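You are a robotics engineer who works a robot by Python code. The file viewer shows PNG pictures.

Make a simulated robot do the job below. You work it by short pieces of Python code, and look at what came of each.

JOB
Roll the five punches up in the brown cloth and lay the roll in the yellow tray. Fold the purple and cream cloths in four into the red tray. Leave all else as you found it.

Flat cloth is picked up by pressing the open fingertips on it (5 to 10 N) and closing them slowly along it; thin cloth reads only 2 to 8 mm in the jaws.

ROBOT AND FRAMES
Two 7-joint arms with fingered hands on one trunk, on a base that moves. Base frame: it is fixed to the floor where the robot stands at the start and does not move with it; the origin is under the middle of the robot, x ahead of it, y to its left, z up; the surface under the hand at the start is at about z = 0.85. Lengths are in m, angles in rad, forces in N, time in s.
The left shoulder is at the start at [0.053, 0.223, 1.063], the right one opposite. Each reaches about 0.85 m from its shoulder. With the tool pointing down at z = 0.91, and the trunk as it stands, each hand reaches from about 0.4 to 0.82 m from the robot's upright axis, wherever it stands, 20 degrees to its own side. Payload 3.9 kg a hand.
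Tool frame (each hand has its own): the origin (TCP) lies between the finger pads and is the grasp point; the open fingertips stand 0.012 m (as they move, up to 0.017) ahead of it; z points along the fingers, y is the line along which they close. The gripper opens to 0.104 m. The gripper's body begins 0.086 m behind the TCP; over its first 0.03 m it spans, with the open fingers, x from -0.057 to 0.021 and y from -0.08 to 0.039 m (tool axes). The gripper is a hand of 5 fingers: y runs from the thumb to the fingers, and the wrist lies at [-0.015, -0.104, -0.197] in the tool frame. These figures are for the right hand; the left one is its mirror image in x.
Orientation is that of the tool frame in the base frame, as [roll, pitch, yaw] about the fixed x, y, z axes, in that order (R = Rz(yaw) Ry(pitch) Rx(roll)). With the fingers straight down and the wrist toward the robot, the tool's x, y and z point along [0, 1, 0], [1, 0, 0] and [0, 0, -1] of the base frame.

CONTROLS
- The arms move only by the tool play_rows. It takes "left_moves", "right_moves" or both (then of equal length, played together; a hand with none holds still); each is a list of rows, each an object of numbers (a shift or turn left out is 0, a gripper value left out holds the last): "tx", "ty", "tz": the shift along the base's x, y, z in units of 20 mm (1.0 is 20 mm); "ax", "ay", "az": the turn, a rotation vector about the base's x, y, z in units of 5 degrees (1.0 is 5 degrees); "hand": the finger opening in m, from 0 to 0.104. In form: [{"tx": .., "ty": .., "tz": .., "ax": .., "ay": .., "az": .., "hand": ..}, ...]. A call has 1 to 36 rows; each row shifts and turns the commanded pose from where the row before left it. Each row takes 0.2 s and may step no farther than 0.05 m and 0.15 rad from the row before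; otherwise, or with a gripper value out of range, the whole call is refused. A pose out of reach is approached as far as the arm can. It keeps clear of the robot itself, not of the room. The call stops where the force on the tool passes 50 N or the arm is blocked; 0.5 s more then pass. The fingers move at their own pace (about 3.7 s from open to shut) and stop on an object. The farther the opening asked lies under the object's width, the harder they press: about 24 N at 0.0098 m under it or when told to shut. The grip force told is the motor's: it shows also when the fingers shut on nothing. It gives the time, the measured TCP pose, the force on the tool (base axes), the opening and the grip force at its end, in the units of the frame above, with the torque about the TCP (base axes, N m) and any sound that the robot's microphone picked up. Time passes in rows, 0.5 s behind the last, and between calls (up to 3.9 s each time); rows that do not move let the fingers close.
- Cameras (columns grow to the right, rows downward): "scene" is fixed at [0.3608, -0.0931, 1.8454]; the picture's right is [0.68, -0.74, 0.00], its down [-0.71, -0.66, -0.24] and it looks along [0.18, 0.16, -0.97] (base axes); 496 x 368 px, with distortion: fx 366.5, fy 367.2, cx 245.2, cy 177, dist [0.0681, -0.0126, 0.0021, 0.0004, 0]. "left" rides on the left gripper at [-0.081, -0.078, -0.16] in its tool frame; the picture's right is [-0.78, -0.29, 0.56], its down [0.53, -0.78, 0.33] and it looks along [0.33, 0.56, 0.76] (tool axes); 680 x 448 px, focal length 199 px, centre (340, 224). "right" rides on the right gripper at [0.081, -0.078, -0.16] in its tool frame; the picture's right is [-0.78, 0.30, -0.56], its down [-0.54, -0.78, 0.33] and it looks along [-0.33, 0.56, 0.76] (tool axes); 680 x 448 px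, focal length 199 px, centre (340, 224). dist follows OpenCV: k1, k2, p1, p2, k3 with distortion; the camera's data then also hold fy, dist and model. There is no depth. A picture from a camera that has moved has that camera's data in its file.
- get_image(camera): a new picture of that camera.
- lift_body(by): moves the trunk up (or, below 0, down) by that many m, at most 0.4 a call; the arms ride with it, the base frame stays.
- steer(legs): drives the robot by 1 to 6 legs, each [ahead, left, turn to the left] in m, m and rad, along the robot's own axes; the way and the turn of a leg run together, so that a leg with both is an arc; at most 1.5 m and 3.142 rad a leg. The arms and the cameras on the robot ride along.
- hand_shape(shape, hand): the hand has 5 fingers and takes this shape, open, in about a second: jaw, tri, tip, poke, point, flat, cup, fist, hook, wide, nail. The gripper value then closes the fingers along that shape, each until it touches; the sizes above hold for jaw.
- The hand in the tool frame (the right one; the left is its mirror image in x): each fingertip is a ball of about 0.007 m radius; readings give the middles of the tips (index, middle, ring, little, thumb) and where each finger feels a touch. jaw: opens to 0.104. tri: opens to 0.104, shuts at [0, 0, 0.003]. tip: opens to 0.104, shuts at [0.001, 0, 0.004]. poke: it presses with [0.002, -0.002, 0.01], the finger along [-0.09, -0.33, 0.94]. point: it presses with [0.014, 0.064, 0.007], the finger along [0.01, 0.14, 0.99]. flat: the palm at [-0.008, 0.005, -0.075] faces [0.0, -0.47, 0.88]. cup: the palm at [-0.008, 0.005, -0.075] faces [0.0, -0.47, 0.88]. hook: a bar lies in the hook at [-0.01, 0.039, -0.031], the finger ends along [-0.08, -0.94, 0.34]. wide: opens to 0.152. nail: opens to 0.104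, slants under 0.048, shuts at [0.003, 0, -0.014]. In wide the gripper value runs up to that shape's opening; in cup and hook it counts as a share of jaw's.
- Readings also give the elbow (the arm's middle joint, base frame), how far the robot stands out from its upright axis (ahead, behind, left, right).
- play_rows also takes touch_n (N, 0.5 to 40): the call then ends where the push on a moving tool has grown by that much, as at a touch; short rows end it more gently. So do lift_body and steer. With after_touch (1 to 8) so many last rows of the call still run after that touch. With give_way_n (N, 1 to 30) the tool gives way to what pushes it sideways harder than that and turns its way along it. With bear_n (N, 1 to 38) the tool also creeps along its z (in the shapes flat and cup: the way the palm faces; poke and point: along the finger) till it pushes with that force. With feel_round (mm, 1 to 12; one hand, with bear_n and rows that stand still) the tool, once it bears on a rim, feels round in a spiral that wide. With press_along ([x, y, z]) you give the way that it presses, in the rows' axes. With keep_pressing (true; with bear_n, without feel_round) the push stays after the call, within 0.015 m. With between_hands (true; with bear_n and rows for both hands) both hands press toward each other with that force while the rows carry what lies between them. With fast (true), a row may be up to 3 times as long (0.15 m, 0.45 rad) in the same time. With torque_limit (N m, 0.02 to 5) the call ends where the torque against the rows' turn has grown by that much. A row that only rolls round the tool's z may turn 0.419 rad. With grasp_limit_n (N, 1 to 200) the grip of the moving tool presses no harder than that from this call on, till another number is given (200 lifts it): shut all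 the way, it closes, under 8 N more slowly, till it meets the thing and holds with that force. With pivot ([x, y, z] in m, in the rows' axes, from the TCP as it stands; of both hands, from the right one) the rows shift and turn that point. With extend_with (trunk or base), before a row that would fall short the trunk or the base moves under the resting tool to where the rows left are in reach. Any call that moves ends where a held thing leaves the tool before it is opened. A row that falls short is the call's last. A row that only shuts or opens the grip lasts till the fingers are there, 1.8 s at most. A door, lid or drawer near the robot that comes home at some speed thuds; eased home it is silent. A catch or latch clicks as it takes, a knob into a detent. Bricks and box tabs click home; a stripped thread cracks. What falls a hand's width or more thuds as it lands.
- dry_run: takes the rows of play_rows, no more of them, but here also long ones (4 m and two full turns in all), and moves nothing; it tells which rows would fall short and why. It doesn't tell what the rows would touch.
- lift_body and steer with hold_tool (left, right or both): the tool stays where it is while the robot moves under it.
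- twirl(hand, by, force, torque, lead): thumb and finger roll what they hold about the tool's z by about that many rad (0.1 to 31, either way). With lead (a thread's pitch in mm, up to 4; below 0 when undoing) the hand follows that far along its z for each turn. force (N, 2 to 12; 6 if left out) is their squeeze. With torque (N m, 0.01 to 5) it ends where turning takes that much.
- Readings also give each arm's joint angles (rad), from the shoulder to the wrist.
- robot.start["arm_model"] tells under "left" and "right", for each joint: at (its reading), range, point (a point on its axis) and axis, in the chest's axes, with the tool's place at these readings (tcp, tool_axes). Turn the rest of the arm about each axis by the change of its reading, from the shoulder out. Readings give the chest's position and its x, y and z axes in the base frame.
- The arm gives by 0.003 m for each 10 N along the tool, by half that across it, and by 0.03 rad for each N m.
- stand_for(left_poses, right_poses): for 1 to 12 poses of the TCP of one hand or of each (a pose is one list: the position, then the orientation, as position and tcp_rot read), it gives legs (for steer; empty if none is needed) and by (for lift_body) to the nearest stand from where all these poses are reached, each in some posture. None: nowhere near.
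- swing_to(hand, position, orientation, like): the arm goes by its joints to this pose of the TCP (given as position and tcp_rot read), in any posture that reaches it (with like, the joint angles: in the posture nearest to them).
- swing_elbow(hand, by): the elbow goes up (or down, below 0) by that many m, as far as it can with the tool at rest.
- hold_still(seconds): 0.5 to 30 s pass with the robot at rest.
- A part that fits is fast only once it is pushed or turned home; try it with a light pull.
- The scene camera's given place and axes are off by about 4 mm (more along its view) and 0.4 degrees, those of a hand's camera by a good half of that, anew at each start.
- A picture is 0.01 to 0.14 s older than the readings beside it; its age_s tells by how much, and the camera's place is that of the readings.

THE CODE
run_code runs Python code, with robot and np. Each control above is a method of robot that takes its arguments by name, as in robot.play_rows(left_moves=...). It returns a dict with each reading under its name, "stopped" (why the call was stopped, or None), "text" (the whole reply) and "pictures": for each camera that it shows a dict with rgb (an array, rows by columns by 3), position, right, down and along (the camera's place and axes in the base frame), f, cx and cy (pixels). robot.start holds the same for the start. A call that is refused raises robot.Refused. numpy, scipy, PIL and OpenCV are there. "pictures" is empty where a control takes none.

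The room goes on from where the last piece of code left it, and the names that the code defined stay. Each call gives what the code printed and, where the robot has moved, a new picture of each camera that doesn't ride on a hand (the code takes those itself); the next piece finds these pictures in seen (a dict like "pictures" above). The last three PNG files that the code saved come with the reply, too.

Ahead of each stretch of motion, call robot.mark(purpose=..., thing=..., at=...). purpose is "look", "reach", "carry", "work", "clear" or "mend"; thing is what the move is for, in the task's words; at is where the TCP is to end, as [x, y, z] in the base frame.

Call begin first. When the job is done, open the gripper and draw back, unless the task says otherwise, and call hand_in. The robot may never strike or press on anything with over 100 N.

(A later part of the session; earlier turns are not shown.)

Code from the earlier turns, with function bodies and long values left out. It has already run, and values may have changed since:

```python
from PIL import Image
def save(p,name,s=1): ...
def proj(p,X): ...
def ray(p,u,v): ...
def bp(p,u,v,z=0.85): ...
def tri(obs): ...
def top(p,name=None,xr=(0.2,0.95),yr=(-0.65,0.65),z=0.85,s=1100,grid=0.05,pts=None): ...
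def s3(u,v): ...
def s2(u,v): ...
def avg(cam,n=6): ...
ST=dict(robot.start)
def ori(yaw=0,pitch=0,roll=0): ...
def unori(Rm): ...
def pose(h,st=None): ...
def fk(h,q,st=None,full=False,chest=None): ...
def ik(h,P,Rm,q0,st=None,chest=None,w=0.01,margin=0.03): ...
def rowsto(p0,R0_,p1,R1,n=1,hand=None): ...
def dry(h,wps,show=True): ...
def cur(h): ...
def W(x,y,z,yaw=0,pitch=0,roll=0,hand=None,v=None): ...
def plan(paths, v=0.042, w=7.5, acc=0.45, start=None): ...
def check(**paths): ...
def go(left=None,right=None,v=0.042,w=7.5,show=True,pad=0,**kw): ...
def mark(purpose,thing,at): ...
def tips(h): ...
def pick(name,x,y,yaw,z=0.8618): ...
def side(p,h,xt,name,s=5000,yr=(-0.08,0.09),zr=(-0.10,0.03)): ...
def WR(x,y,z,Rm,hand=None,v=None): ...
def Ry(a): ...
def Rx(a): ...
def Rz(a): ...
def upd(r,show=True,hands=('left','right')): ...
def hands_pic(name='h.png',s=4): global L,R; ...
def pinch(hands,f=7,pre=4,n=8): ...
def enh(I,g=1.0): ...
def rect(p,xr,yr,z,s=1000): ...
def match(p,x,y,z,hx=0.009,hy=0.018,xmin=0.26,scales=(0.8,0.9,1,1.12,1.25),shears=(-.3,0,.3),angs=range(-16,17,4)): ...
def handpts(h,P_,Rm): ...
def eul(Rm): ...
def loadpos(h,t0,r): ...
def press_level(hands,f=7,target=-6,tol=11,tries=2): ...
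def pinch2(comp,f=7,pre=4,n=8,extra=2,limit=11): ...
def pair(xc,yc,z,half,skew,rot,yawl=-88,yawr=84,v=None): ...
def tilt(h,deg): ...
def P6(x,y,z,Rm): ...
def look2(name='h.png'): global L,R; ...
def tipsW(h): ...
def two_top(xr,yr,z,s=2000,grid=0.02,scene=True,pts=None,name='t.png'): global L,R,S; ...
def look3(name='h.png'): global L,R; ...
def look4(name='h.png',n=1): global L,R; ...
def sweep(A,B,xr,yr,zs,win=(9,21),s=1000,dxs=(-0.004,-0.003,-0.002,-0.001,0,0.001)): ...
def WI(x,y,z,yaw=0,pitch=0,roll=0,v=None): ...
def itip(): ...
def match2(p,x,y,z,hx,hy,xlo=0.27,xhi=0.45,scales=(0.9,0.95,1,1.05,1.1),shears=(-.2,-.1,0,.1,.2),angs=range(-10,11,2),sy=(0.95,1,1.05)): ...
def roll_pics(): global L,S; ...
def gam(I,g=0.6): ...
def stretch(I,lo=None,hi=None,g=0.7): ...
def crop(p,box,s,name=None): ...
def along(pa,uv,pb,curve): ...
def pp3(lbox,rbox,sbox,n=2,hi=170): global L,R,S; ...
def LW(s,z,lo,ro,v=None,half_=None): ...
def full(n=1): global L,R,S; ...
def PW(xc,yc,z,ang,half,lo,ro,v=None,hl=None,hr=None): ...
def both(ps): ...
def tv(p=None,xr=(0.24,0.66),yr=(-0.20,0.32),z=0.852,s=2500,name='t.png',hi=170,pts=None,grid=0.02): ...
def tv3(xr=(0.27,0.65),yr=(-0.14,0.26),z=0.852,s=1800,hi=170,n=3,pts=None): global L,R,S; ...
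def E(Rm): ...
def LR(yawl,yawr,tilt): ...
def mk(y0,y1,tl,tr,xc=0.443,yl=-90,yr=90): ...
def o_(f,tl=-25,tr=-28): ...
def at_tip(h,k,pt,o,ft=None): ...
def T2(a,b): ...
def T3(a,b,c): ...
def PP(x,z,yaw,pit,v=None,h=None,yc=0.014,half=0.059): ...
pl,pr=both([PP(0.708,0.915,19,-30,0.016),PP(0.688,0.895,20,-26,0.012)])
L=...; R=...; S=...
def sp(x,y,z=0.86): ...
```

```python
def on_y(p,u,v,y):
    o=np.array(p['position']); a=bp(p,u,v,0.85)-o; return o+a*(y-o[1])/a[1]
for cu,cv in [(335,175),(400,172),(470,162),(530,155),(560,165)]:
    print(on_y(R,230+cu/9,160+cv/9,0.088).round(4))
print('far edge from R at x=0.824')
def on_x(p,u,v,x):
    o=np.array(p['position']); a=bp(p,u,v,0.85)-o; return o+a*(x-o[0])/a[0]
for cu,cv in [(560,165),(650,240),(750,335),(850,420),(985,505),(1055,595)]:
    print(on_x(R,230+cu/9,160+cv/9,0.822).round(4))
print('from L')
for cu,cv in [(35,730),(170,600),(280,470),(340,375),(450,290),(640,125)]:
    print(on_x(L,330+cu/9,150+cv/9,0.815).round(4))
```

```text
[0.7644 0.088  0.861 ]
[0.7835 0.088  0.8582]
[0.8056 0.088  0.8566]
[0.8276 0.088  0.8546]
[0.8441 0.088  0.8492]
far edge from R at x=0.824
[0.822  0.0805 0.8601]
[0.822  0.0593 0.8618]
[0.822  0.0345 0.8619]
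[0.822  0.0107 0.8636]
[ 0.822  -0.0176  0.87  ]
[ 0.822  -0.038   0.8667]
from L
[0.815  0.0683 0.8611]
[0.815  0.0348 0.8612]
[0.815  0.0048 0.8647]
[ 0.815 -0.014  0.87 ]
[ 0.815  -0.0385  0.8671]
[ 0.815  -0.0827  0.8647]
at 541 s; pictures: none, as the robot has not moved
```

```python
def cam_at(p,h,c):
    P0,R0=pose(h); R1=ori(*c[3:]); P1=np.array(c[:3]); q=dict(p)
    q['position']=P1+R1@R0.T@(np.array(p['position'])-P0)
    for k in ('right','down','along'): q[k]=R1@R0.T@np.array(p[k])
    return q
Lm=cam_at(L,'left',[0.7448,0.0732,0.946,-17.6,-36.1,-0.2]); Rm_=cam_at(R,'right',[0.7445,-0.0438,0.9466,17.6,-36.1,0.1])
print(Lm['position'],Rm_['position'])
fL=lambda u,v:(320+u/6,160+v/6); fR=lambda u,v:(190+u/6,160+v/6)
for y in (0.074,0.082,0.090):
    print('y',y,'L',[on_y(Lm,*fL(*q),y).round(3).tolist() for q in [(435,922),(300,870),(165,790)]])
    print('     R',[on_y(Rm_,*fR(*q),y).round(3).tolist() for q in [(120,512),(150,340),(190,205)]])
for y in (-0.04,-0.05,-0.06):
    print('y',y,'L',[on_y(Lm,*fL(*q),y).round(3).tolist() for q in [(866,525),(838,450),(850,390),(822,240)]])
    print('     R',[on_y(Rm_,*fR(*q),y).round(3).tolist() for q in [(600,852),(670,818),(740,805),(840,735)]])
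print('notch',tri([(Lm,*fL(525,682)),(Rm_,*fR(415,583))]))
print('corner',tri([(Lm,*fL(435,922)),(Rm_,*fR(120,512))]))
print('rcorner',tri([(Lm,*fL(866,525)),(Rm_,*fR(600,852))]))
```

```text
[0.57136308 0.04467449 1.02917579] [ 0.57124928 -0.01554903  1.02946061]
y 0.074 L [[0.756, 0.074, 0.85], [0.702, 0.074, 0.922], [0.681, 0.074, 0.958]]
     R [[0.764, 0.074, 0.85], [0.741, 0.074, 0.902], [0.731, 0.074, 0.932]]
y 0.082 L [[0.806, 0.082, 0.801], [0.737, 0.082, 0.893], [0.711, 0.082, 0.939]]
     R [[0.781, 0.082, 0.834], [0.756, 0.082, 0.891], [0.745, 0.082, 0.923]]
y 0.09 L [[0.856, 0.09, 0.752], [0.773, 0.09, 0.864], [0.741, 0.09, 0.919]]
     R [[0.798, 0.09, 0.818], [0.771, 0.09, 0.879], [0.76, 0.09, 0.915]]
y -0.04 L [[0.765, -0.04, 0.851], [0.758, -0.04, 0.874], [0.743, -0.04, 0.895], [0.727, -0.04, 0.93]]
     R [[0.762, -0.04, 0.859], [0.726, -0.04, 0.905], [0.693, -0.04, 0.939], [0.68, -0.04, 0.963]]
y -0.05 L [[0.788, -0.05, 0.83], [0.78, -0.05, 0.856], [0.763, -0.05, 0.879], [0.745, -0.05, 0.919]]
     R [[0.84, -0.05, 0.79], [0.79, -0.05, 0.854], [0.743, -0.05, 0.902], [0.725, -0.05, 0.936]]
y -0.06 L [[0.811, -0.06, 0.808], [0.802, -0.06, 0.838], [0.783, -0.06, 0.863], [0.764, -0.06, 0.907]]
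     R [[0.918, -0.06, 0.72], [0.853, -0.06, 0.802], [0.793, -0.06, 0.865], [0.769, -0.06, 0.909]]
notch (array([0.80352052, 0.02825899, 0.84482575]), [array([-1.4, -2. ]), array([-1.9,  1.6])])
corner (array([0.76201431, 0.07439521, 0.84752242]), [array([-1.5, -2.4]), array([-2.4,  1.7])])
rcorner (array([ 0.76815005, -0.04080331,  0.85098937]), [array([-1.5, -1.6]), array([-1.4,  1.6])])
at 541 s; pictures: none, as the robot has not moved
```

```python
mark('clear','purple cloth',[0.675,0.08,0.935])
r=robot.play_rows(left_moves=[dict(hand=0.024,ty=-0.05)]+[{}]*4,right_moves=[dict(hand=0.024,ty=0.05)]+[{}]*4); upd(r)
pl,pr=both([PP(0.680,0.915,20,-24,0.012,half=0.060),PP(0.672,0.945,18,-16,0.02,half=0.072)])
r=go(pl,pr)
full(3)
```

```text
t=542.2 left [0.6878 0.0721 0.8948] [-20.1 -25.8  -0.2] F [-0.1, 0.1, -0.1] gap 0.0252 grip 0.1 []
 t=542.2 right [ 0.6881 -0.0443  0.8948] [ 20.2 -26.    0.1] F [0.1, 0.5, 0.0] gap 0.0246 grip 0.0 []
 t=543.7 left [0.672  0.0862 0.9451] [-18.4 -16.1   0.1] F [-0.2, 0.1, -0.6] gap 0.0252 grip 0.0 []
 t=543.7 right [ 0.6722 -0.0577  0.9451] [ 18.3 -16.3  -0.2] F [0.3, 0.3, -0.2] gap 0.0248 grip 0.1 []
at 544 s; pictures: scene, r.png, l.png, s.png
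```

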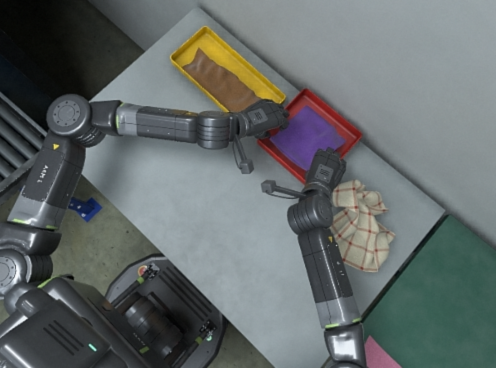

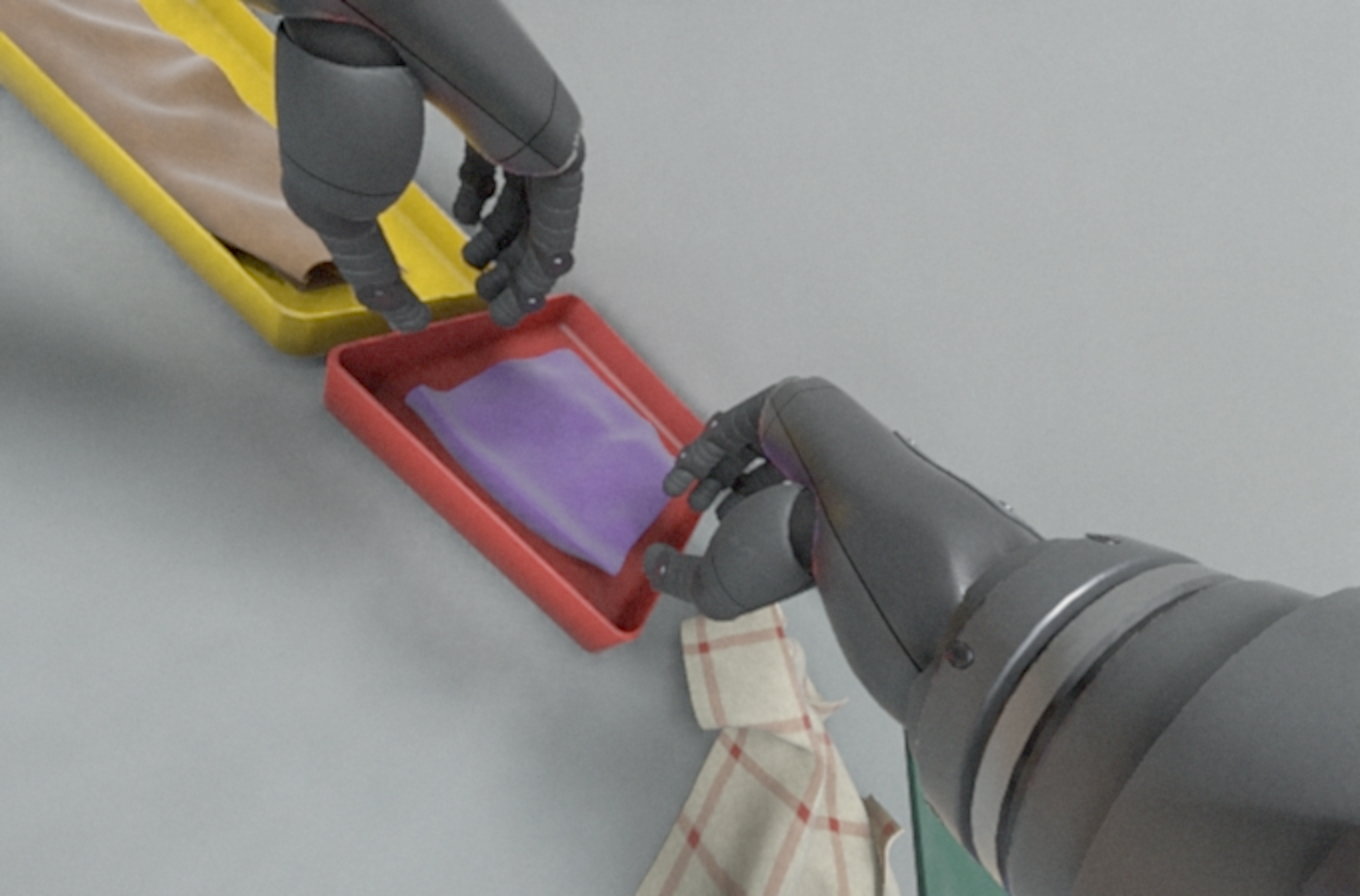

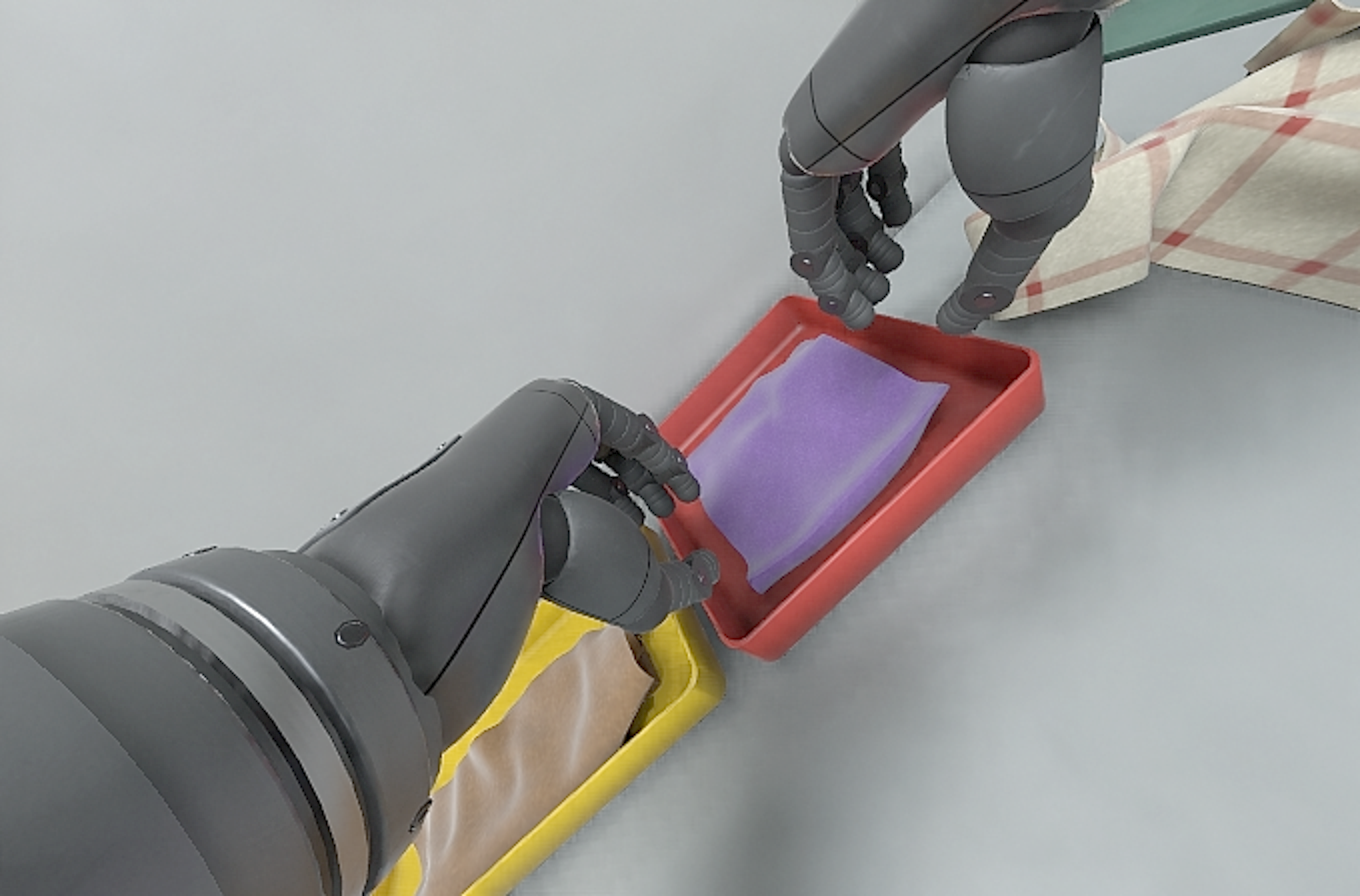

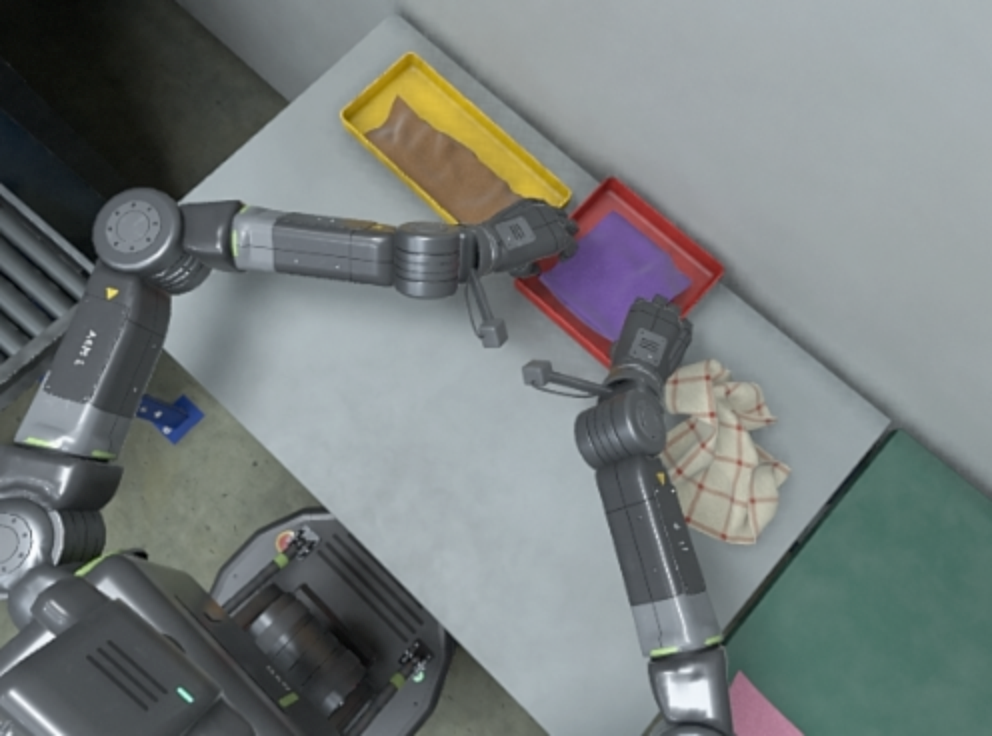

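```python
L,R,S=avg('left',5),avg('right',5),avg('scene',8)
ims=[tv(p,(0.62,0.88),(-0.11,0.14),z=0.861,s=3000,name=None,hi=190) for p in (L,R,S)]
w,h_=ims[0].size; I=Image.new('RGB',(2*w,2*h_))
for i,im in enumerate(ims): I.paste(im,((i%2)*w,(i//2)*h_))
I.save('t.png')
stretch(Image.fromarray(L['rgb']).crop((330,150,490,310)).resize((1120,1120),Image.BICUBIC),40,200).save('a.png')
stretch(Image.fromarray(R['rgb']).crop((190,155,350,300)).resize((1120,1015),Image.BICUBIC),40,200).save('b.png')
```

```text
at 544 s; pictures: t.png, a.png, b.png
```

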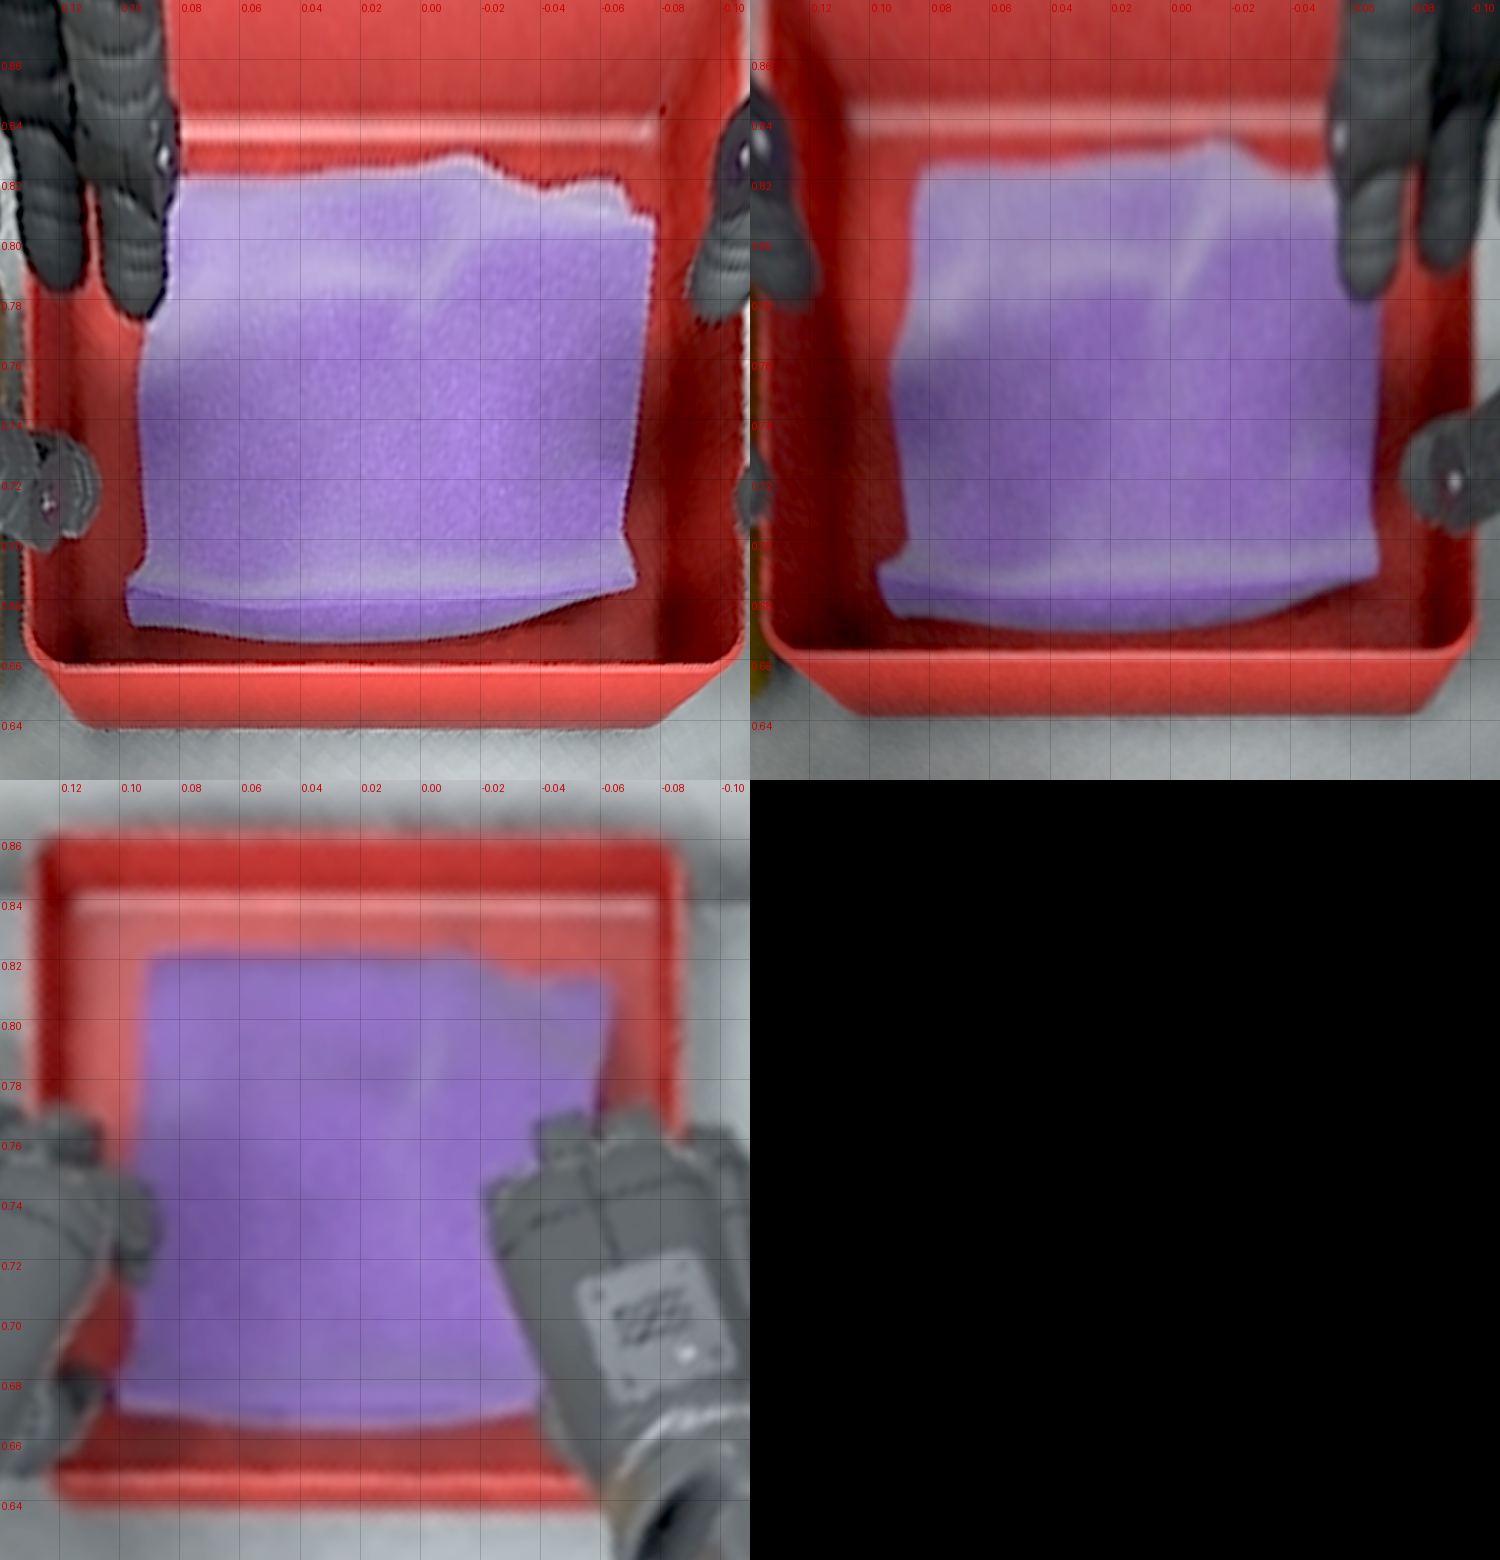

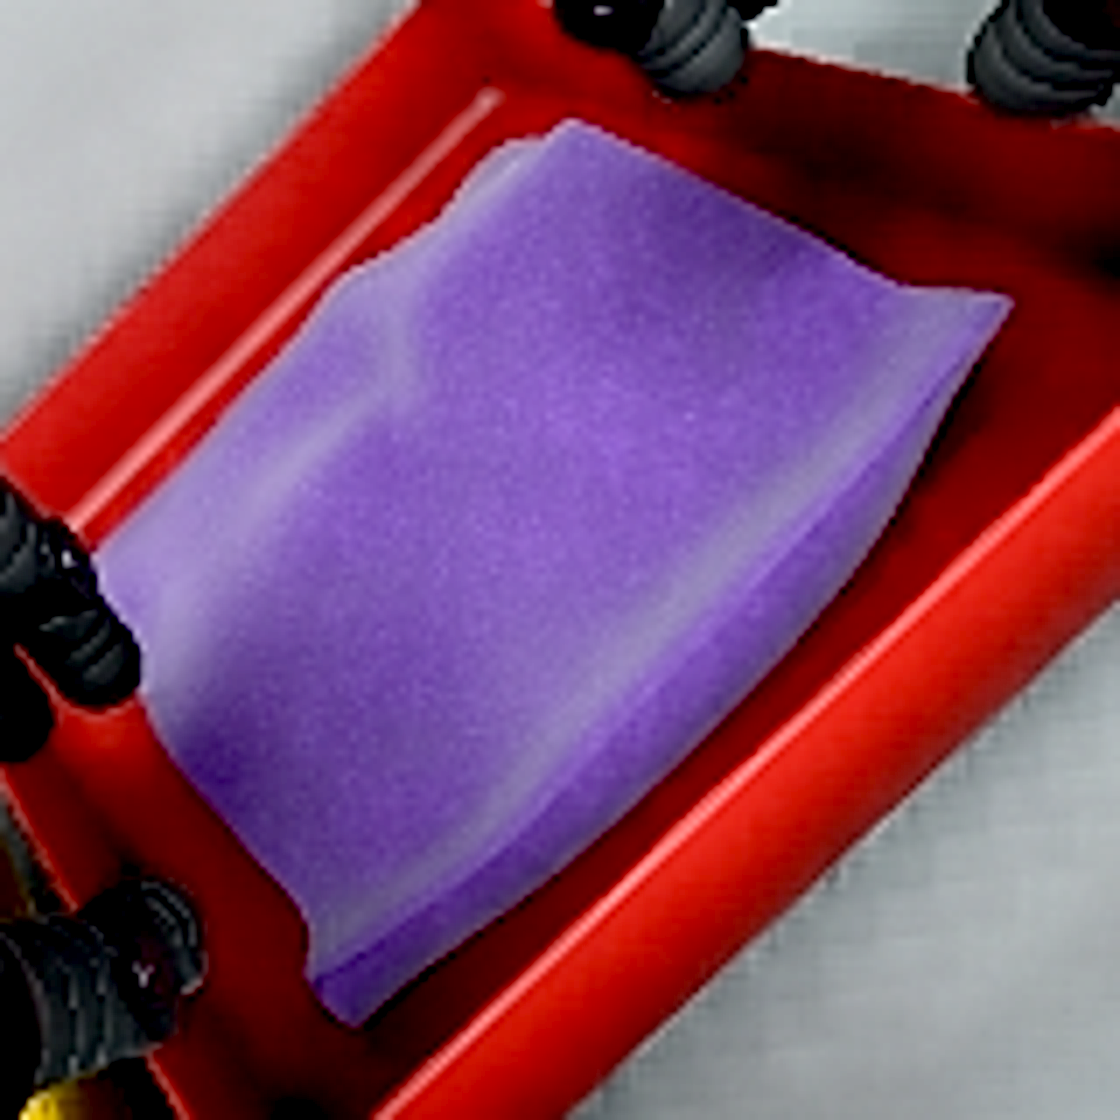

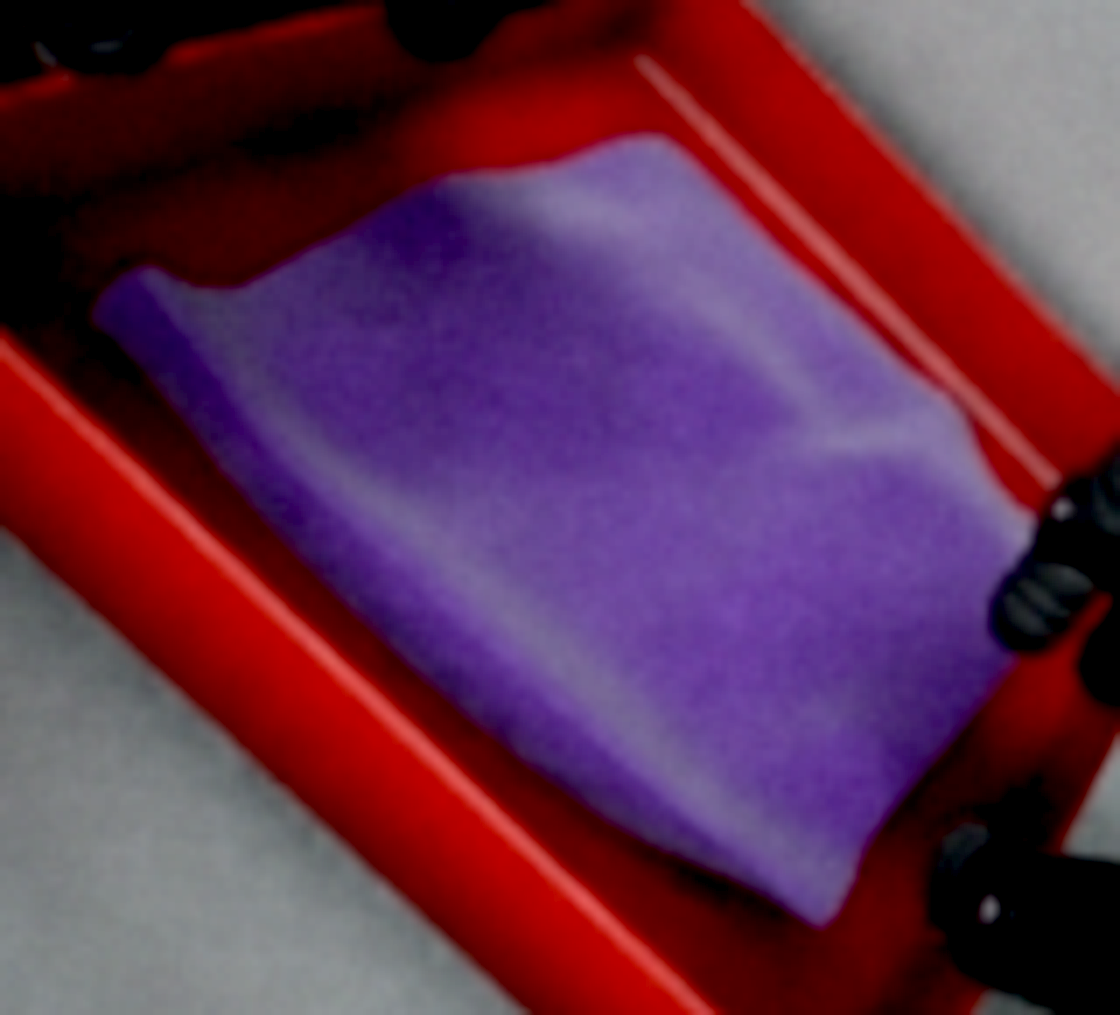

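```python
print(ST['left_fingertips'])
o3=(10,5,0)
Q=at_tip('left',1,(0.770,0.020,0.886),o3); print(Q)
pl=[W(0.69,0.082,0.945,-14,-12,0),W(0.735,0.04,0.925,2,-2,0),W(*Q,*o3,v=0.02)]
pr=[W(0.668,-0.13,0.965,18,-12,0),W(0.655,-0.25,0.975,22,-5,0,hand=0.036),W(0.65,-0.31,0.965,25,0,0)]
if check(left=pl,right=pr):
    mark('work','purple cloth',[Q[0],Q[1],0.872])
    r=go(pl,pr)
    full(3)
```

```text
[[-0.0059, 0.0191, 0.004], [0.0115, 0.0184, 0.0044], [0.0279, 0.0197, -0.0003], [0.0431, 0.021, -0.0121], [-0.0005, -0.02, 0.0031]]
[0.7543231  0.00555833 0.89198692]
10 rows: left hand would fall short: row 9, 10 (row 9: the arm is stretched; short by 0.015 m and 0.052 rad; the last pose is in reach with the trunk moved by -0.1 m; with extend_with the robot looks for a place from which the rows are in reach)
at 544 s; pictures: scene
```

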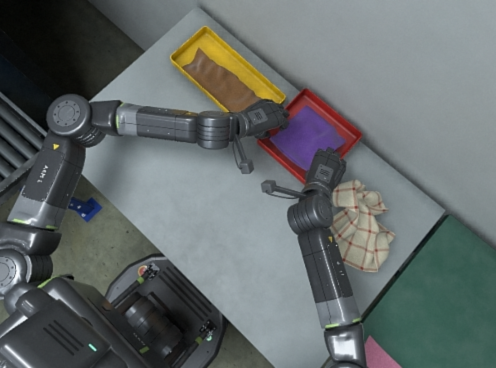

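```python
for o3,pt in [((0,0,0),(0.768,0.03)),((-5,0,0),(0.768,0.03)),((0,-4,0),(0.768,0.03)),((5,-4,0),(0.768,0.03))]:
    Q=at_tip('left',1,(*pt,0.886),o3)
    pl=[W(0.69,0.082,0.945,-14,-12,0),W(0.73,0.045,0.925,o3[0]-4,-5,0),W(*Q,*o3,v=0.02),W(Q[0],Q[1],0.868,*o3)]
    print(o3,Q.round(3)); check(left=pl,right=pr+[pr[-1]])
```

```text
(0, 0, 0) [0.75  0.018 0.89 ]
11 rows: every row is in reach
(-5, 0, 0) [0.749 0.02  0.89 ]
11 rows: every row is in reach
(0, -4, 0) [0.749 0.018 0.889]
11 rows: every row is in reach
(5, -4, 0) [0.75  0.017 0.889]
11 rows: every row is in reach
at 544 s; pictures: scene
```

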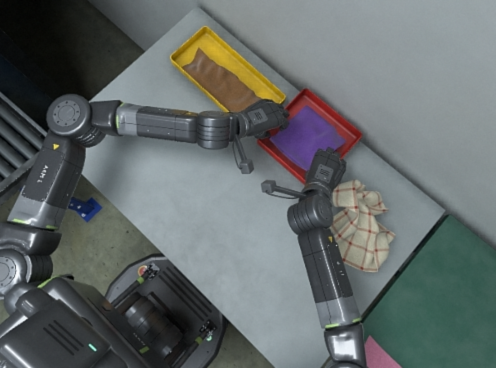

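```python
o3=(0,0,0); Q=at_tip('left',1,(0.768,0.03,0.886),o3)
pl=[W(0.69,0.082,0.945,-14,-12,0),W(0.73,0.045,0.925,-4,-5,0),W(*Q,*o3,v=0.02)]
mark('work','purple cloth',[Q[0],Q[1],0.872])
r=go(pl,pr)
full(3)
```

```text
t=546.2 left [0.7505 0.0168 0.891 ] [0.3 0.  0.3] F [-0.1, 0.1, 0.2] gap 0.0252 grip 0.0 []
 t=546.2 right [ 0.6496 -0.3108  0.9655] [24.8 -0.   0.2] F [0.1, 0.3, -0.7] gap 0.0355 grip 0.0 []
at 546 s; pictures: scene, r.png, l.png, s.png
```

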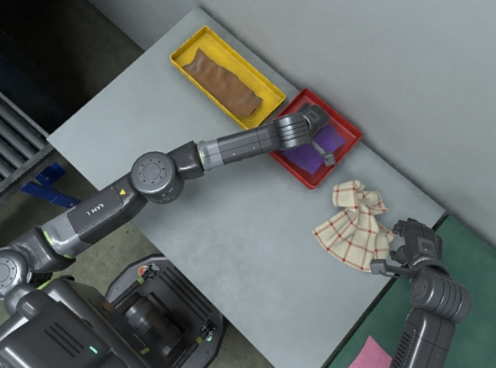

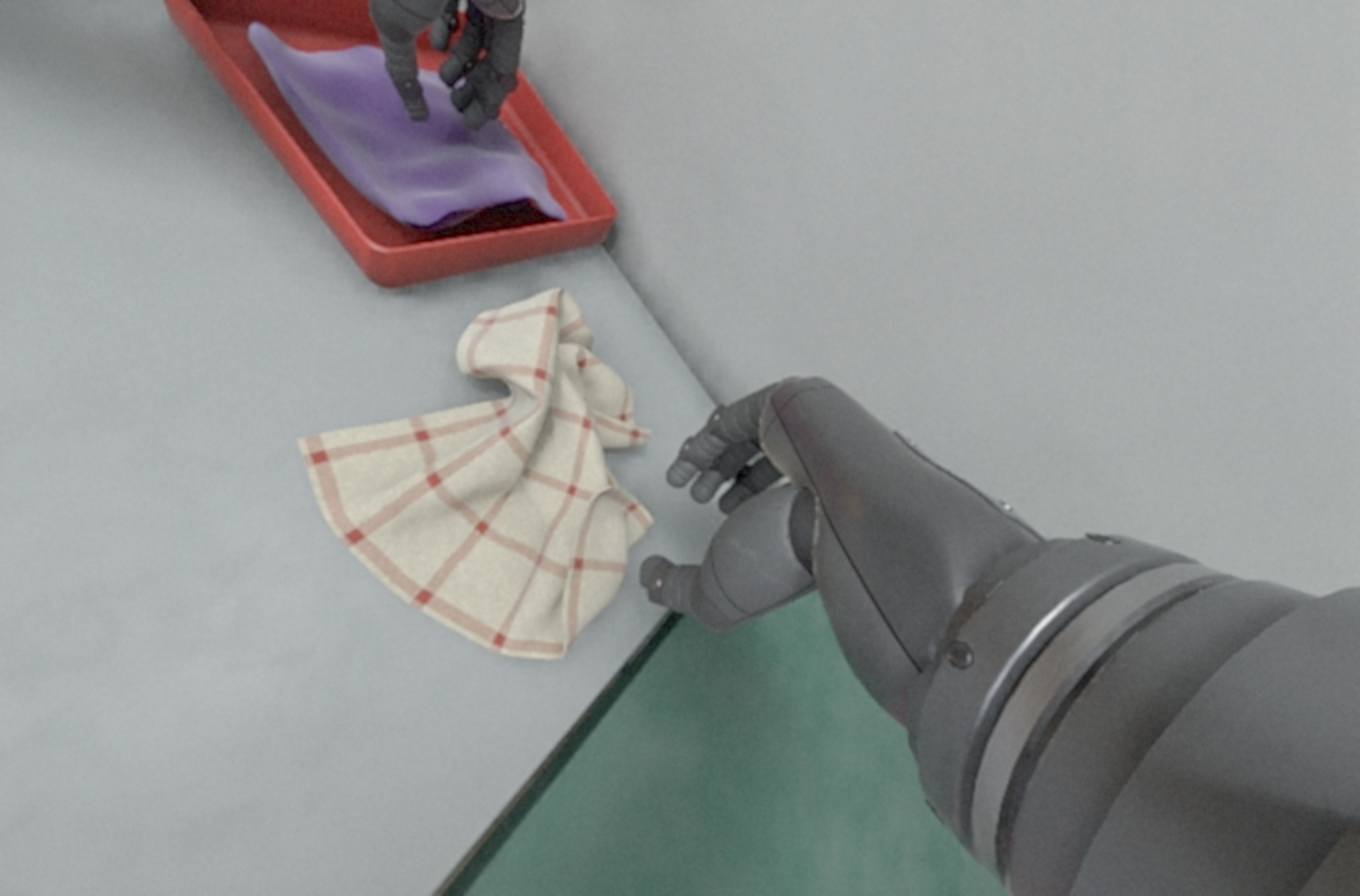

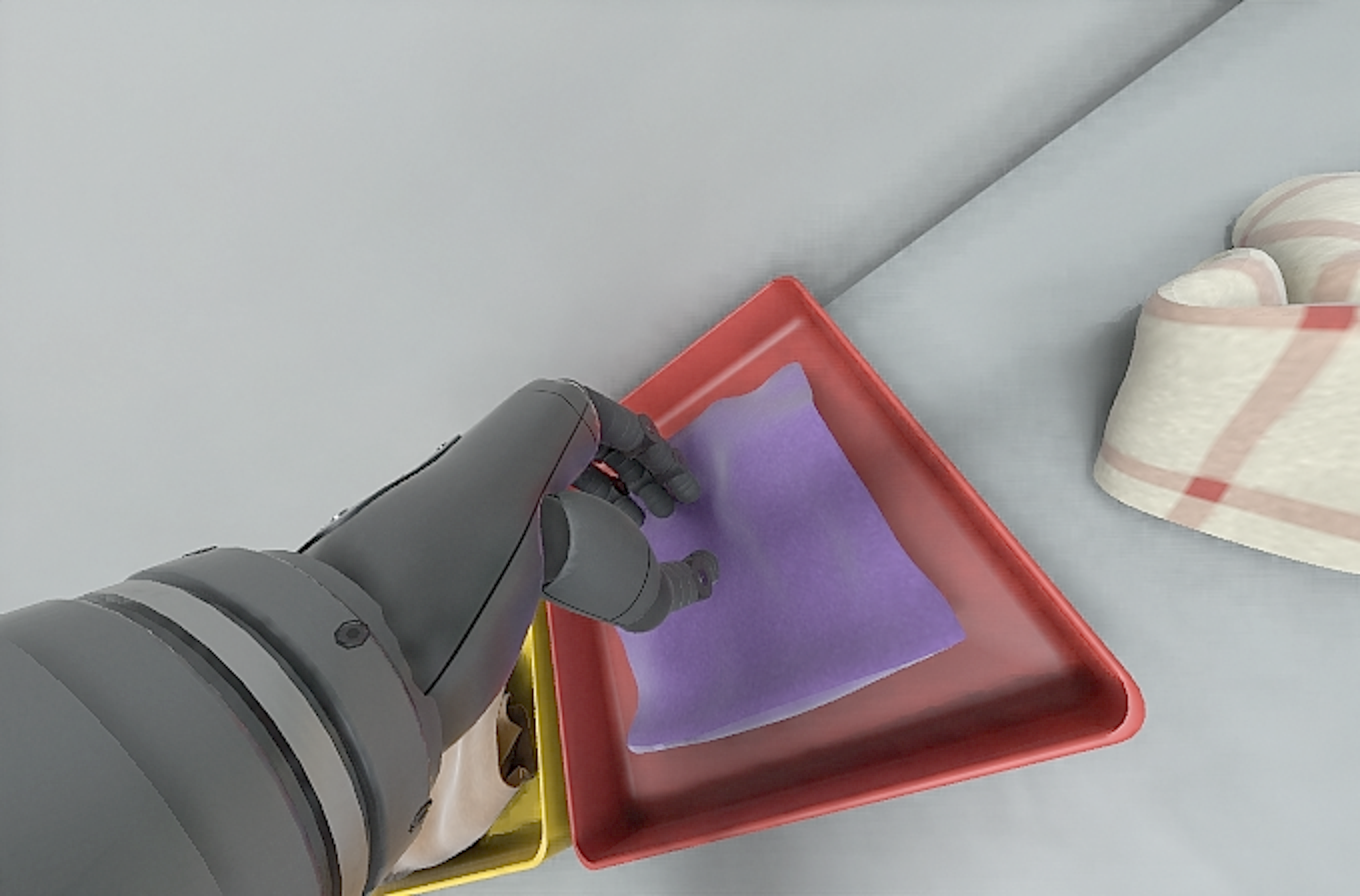

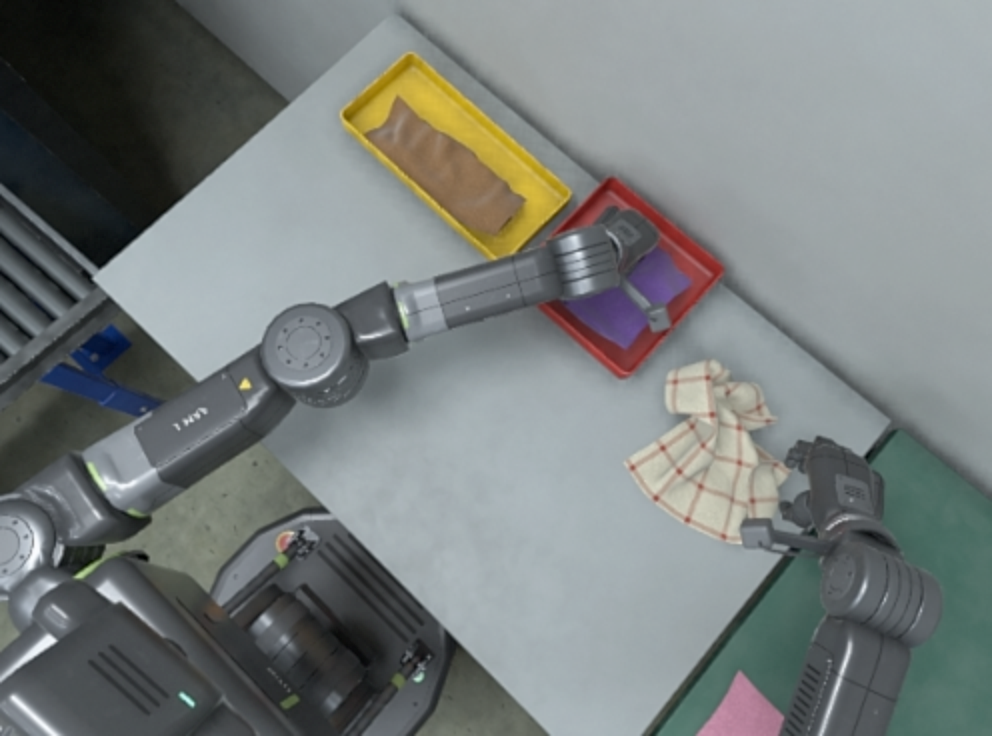

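```python
R=avg('right',16); L=avg('left',6)
im=Image.fromarray(R['rgb']).crop((110,0,320,140)).resize((1680,1120),Image.BICUBIC)
gam(im,0.5).save('a.png')
a=np.asarray(Image.fromarray(R['rgb']).crop((185,85,300,125)).resize((1610,560),Image.BICUBIC)).astype(float)
Image.fromarray((np.clip((a/110)**0.55,0,1)*255).astype('uint8')).save('b.png')
stretch(Image.fromarray(L['rgb']).crop((295,160,510,390)).resize((1075,1150),Image.BICUBIC),40,190).save('c.png')
```

```text
at 546 s; pictures: a.png, b.png, c.png
```

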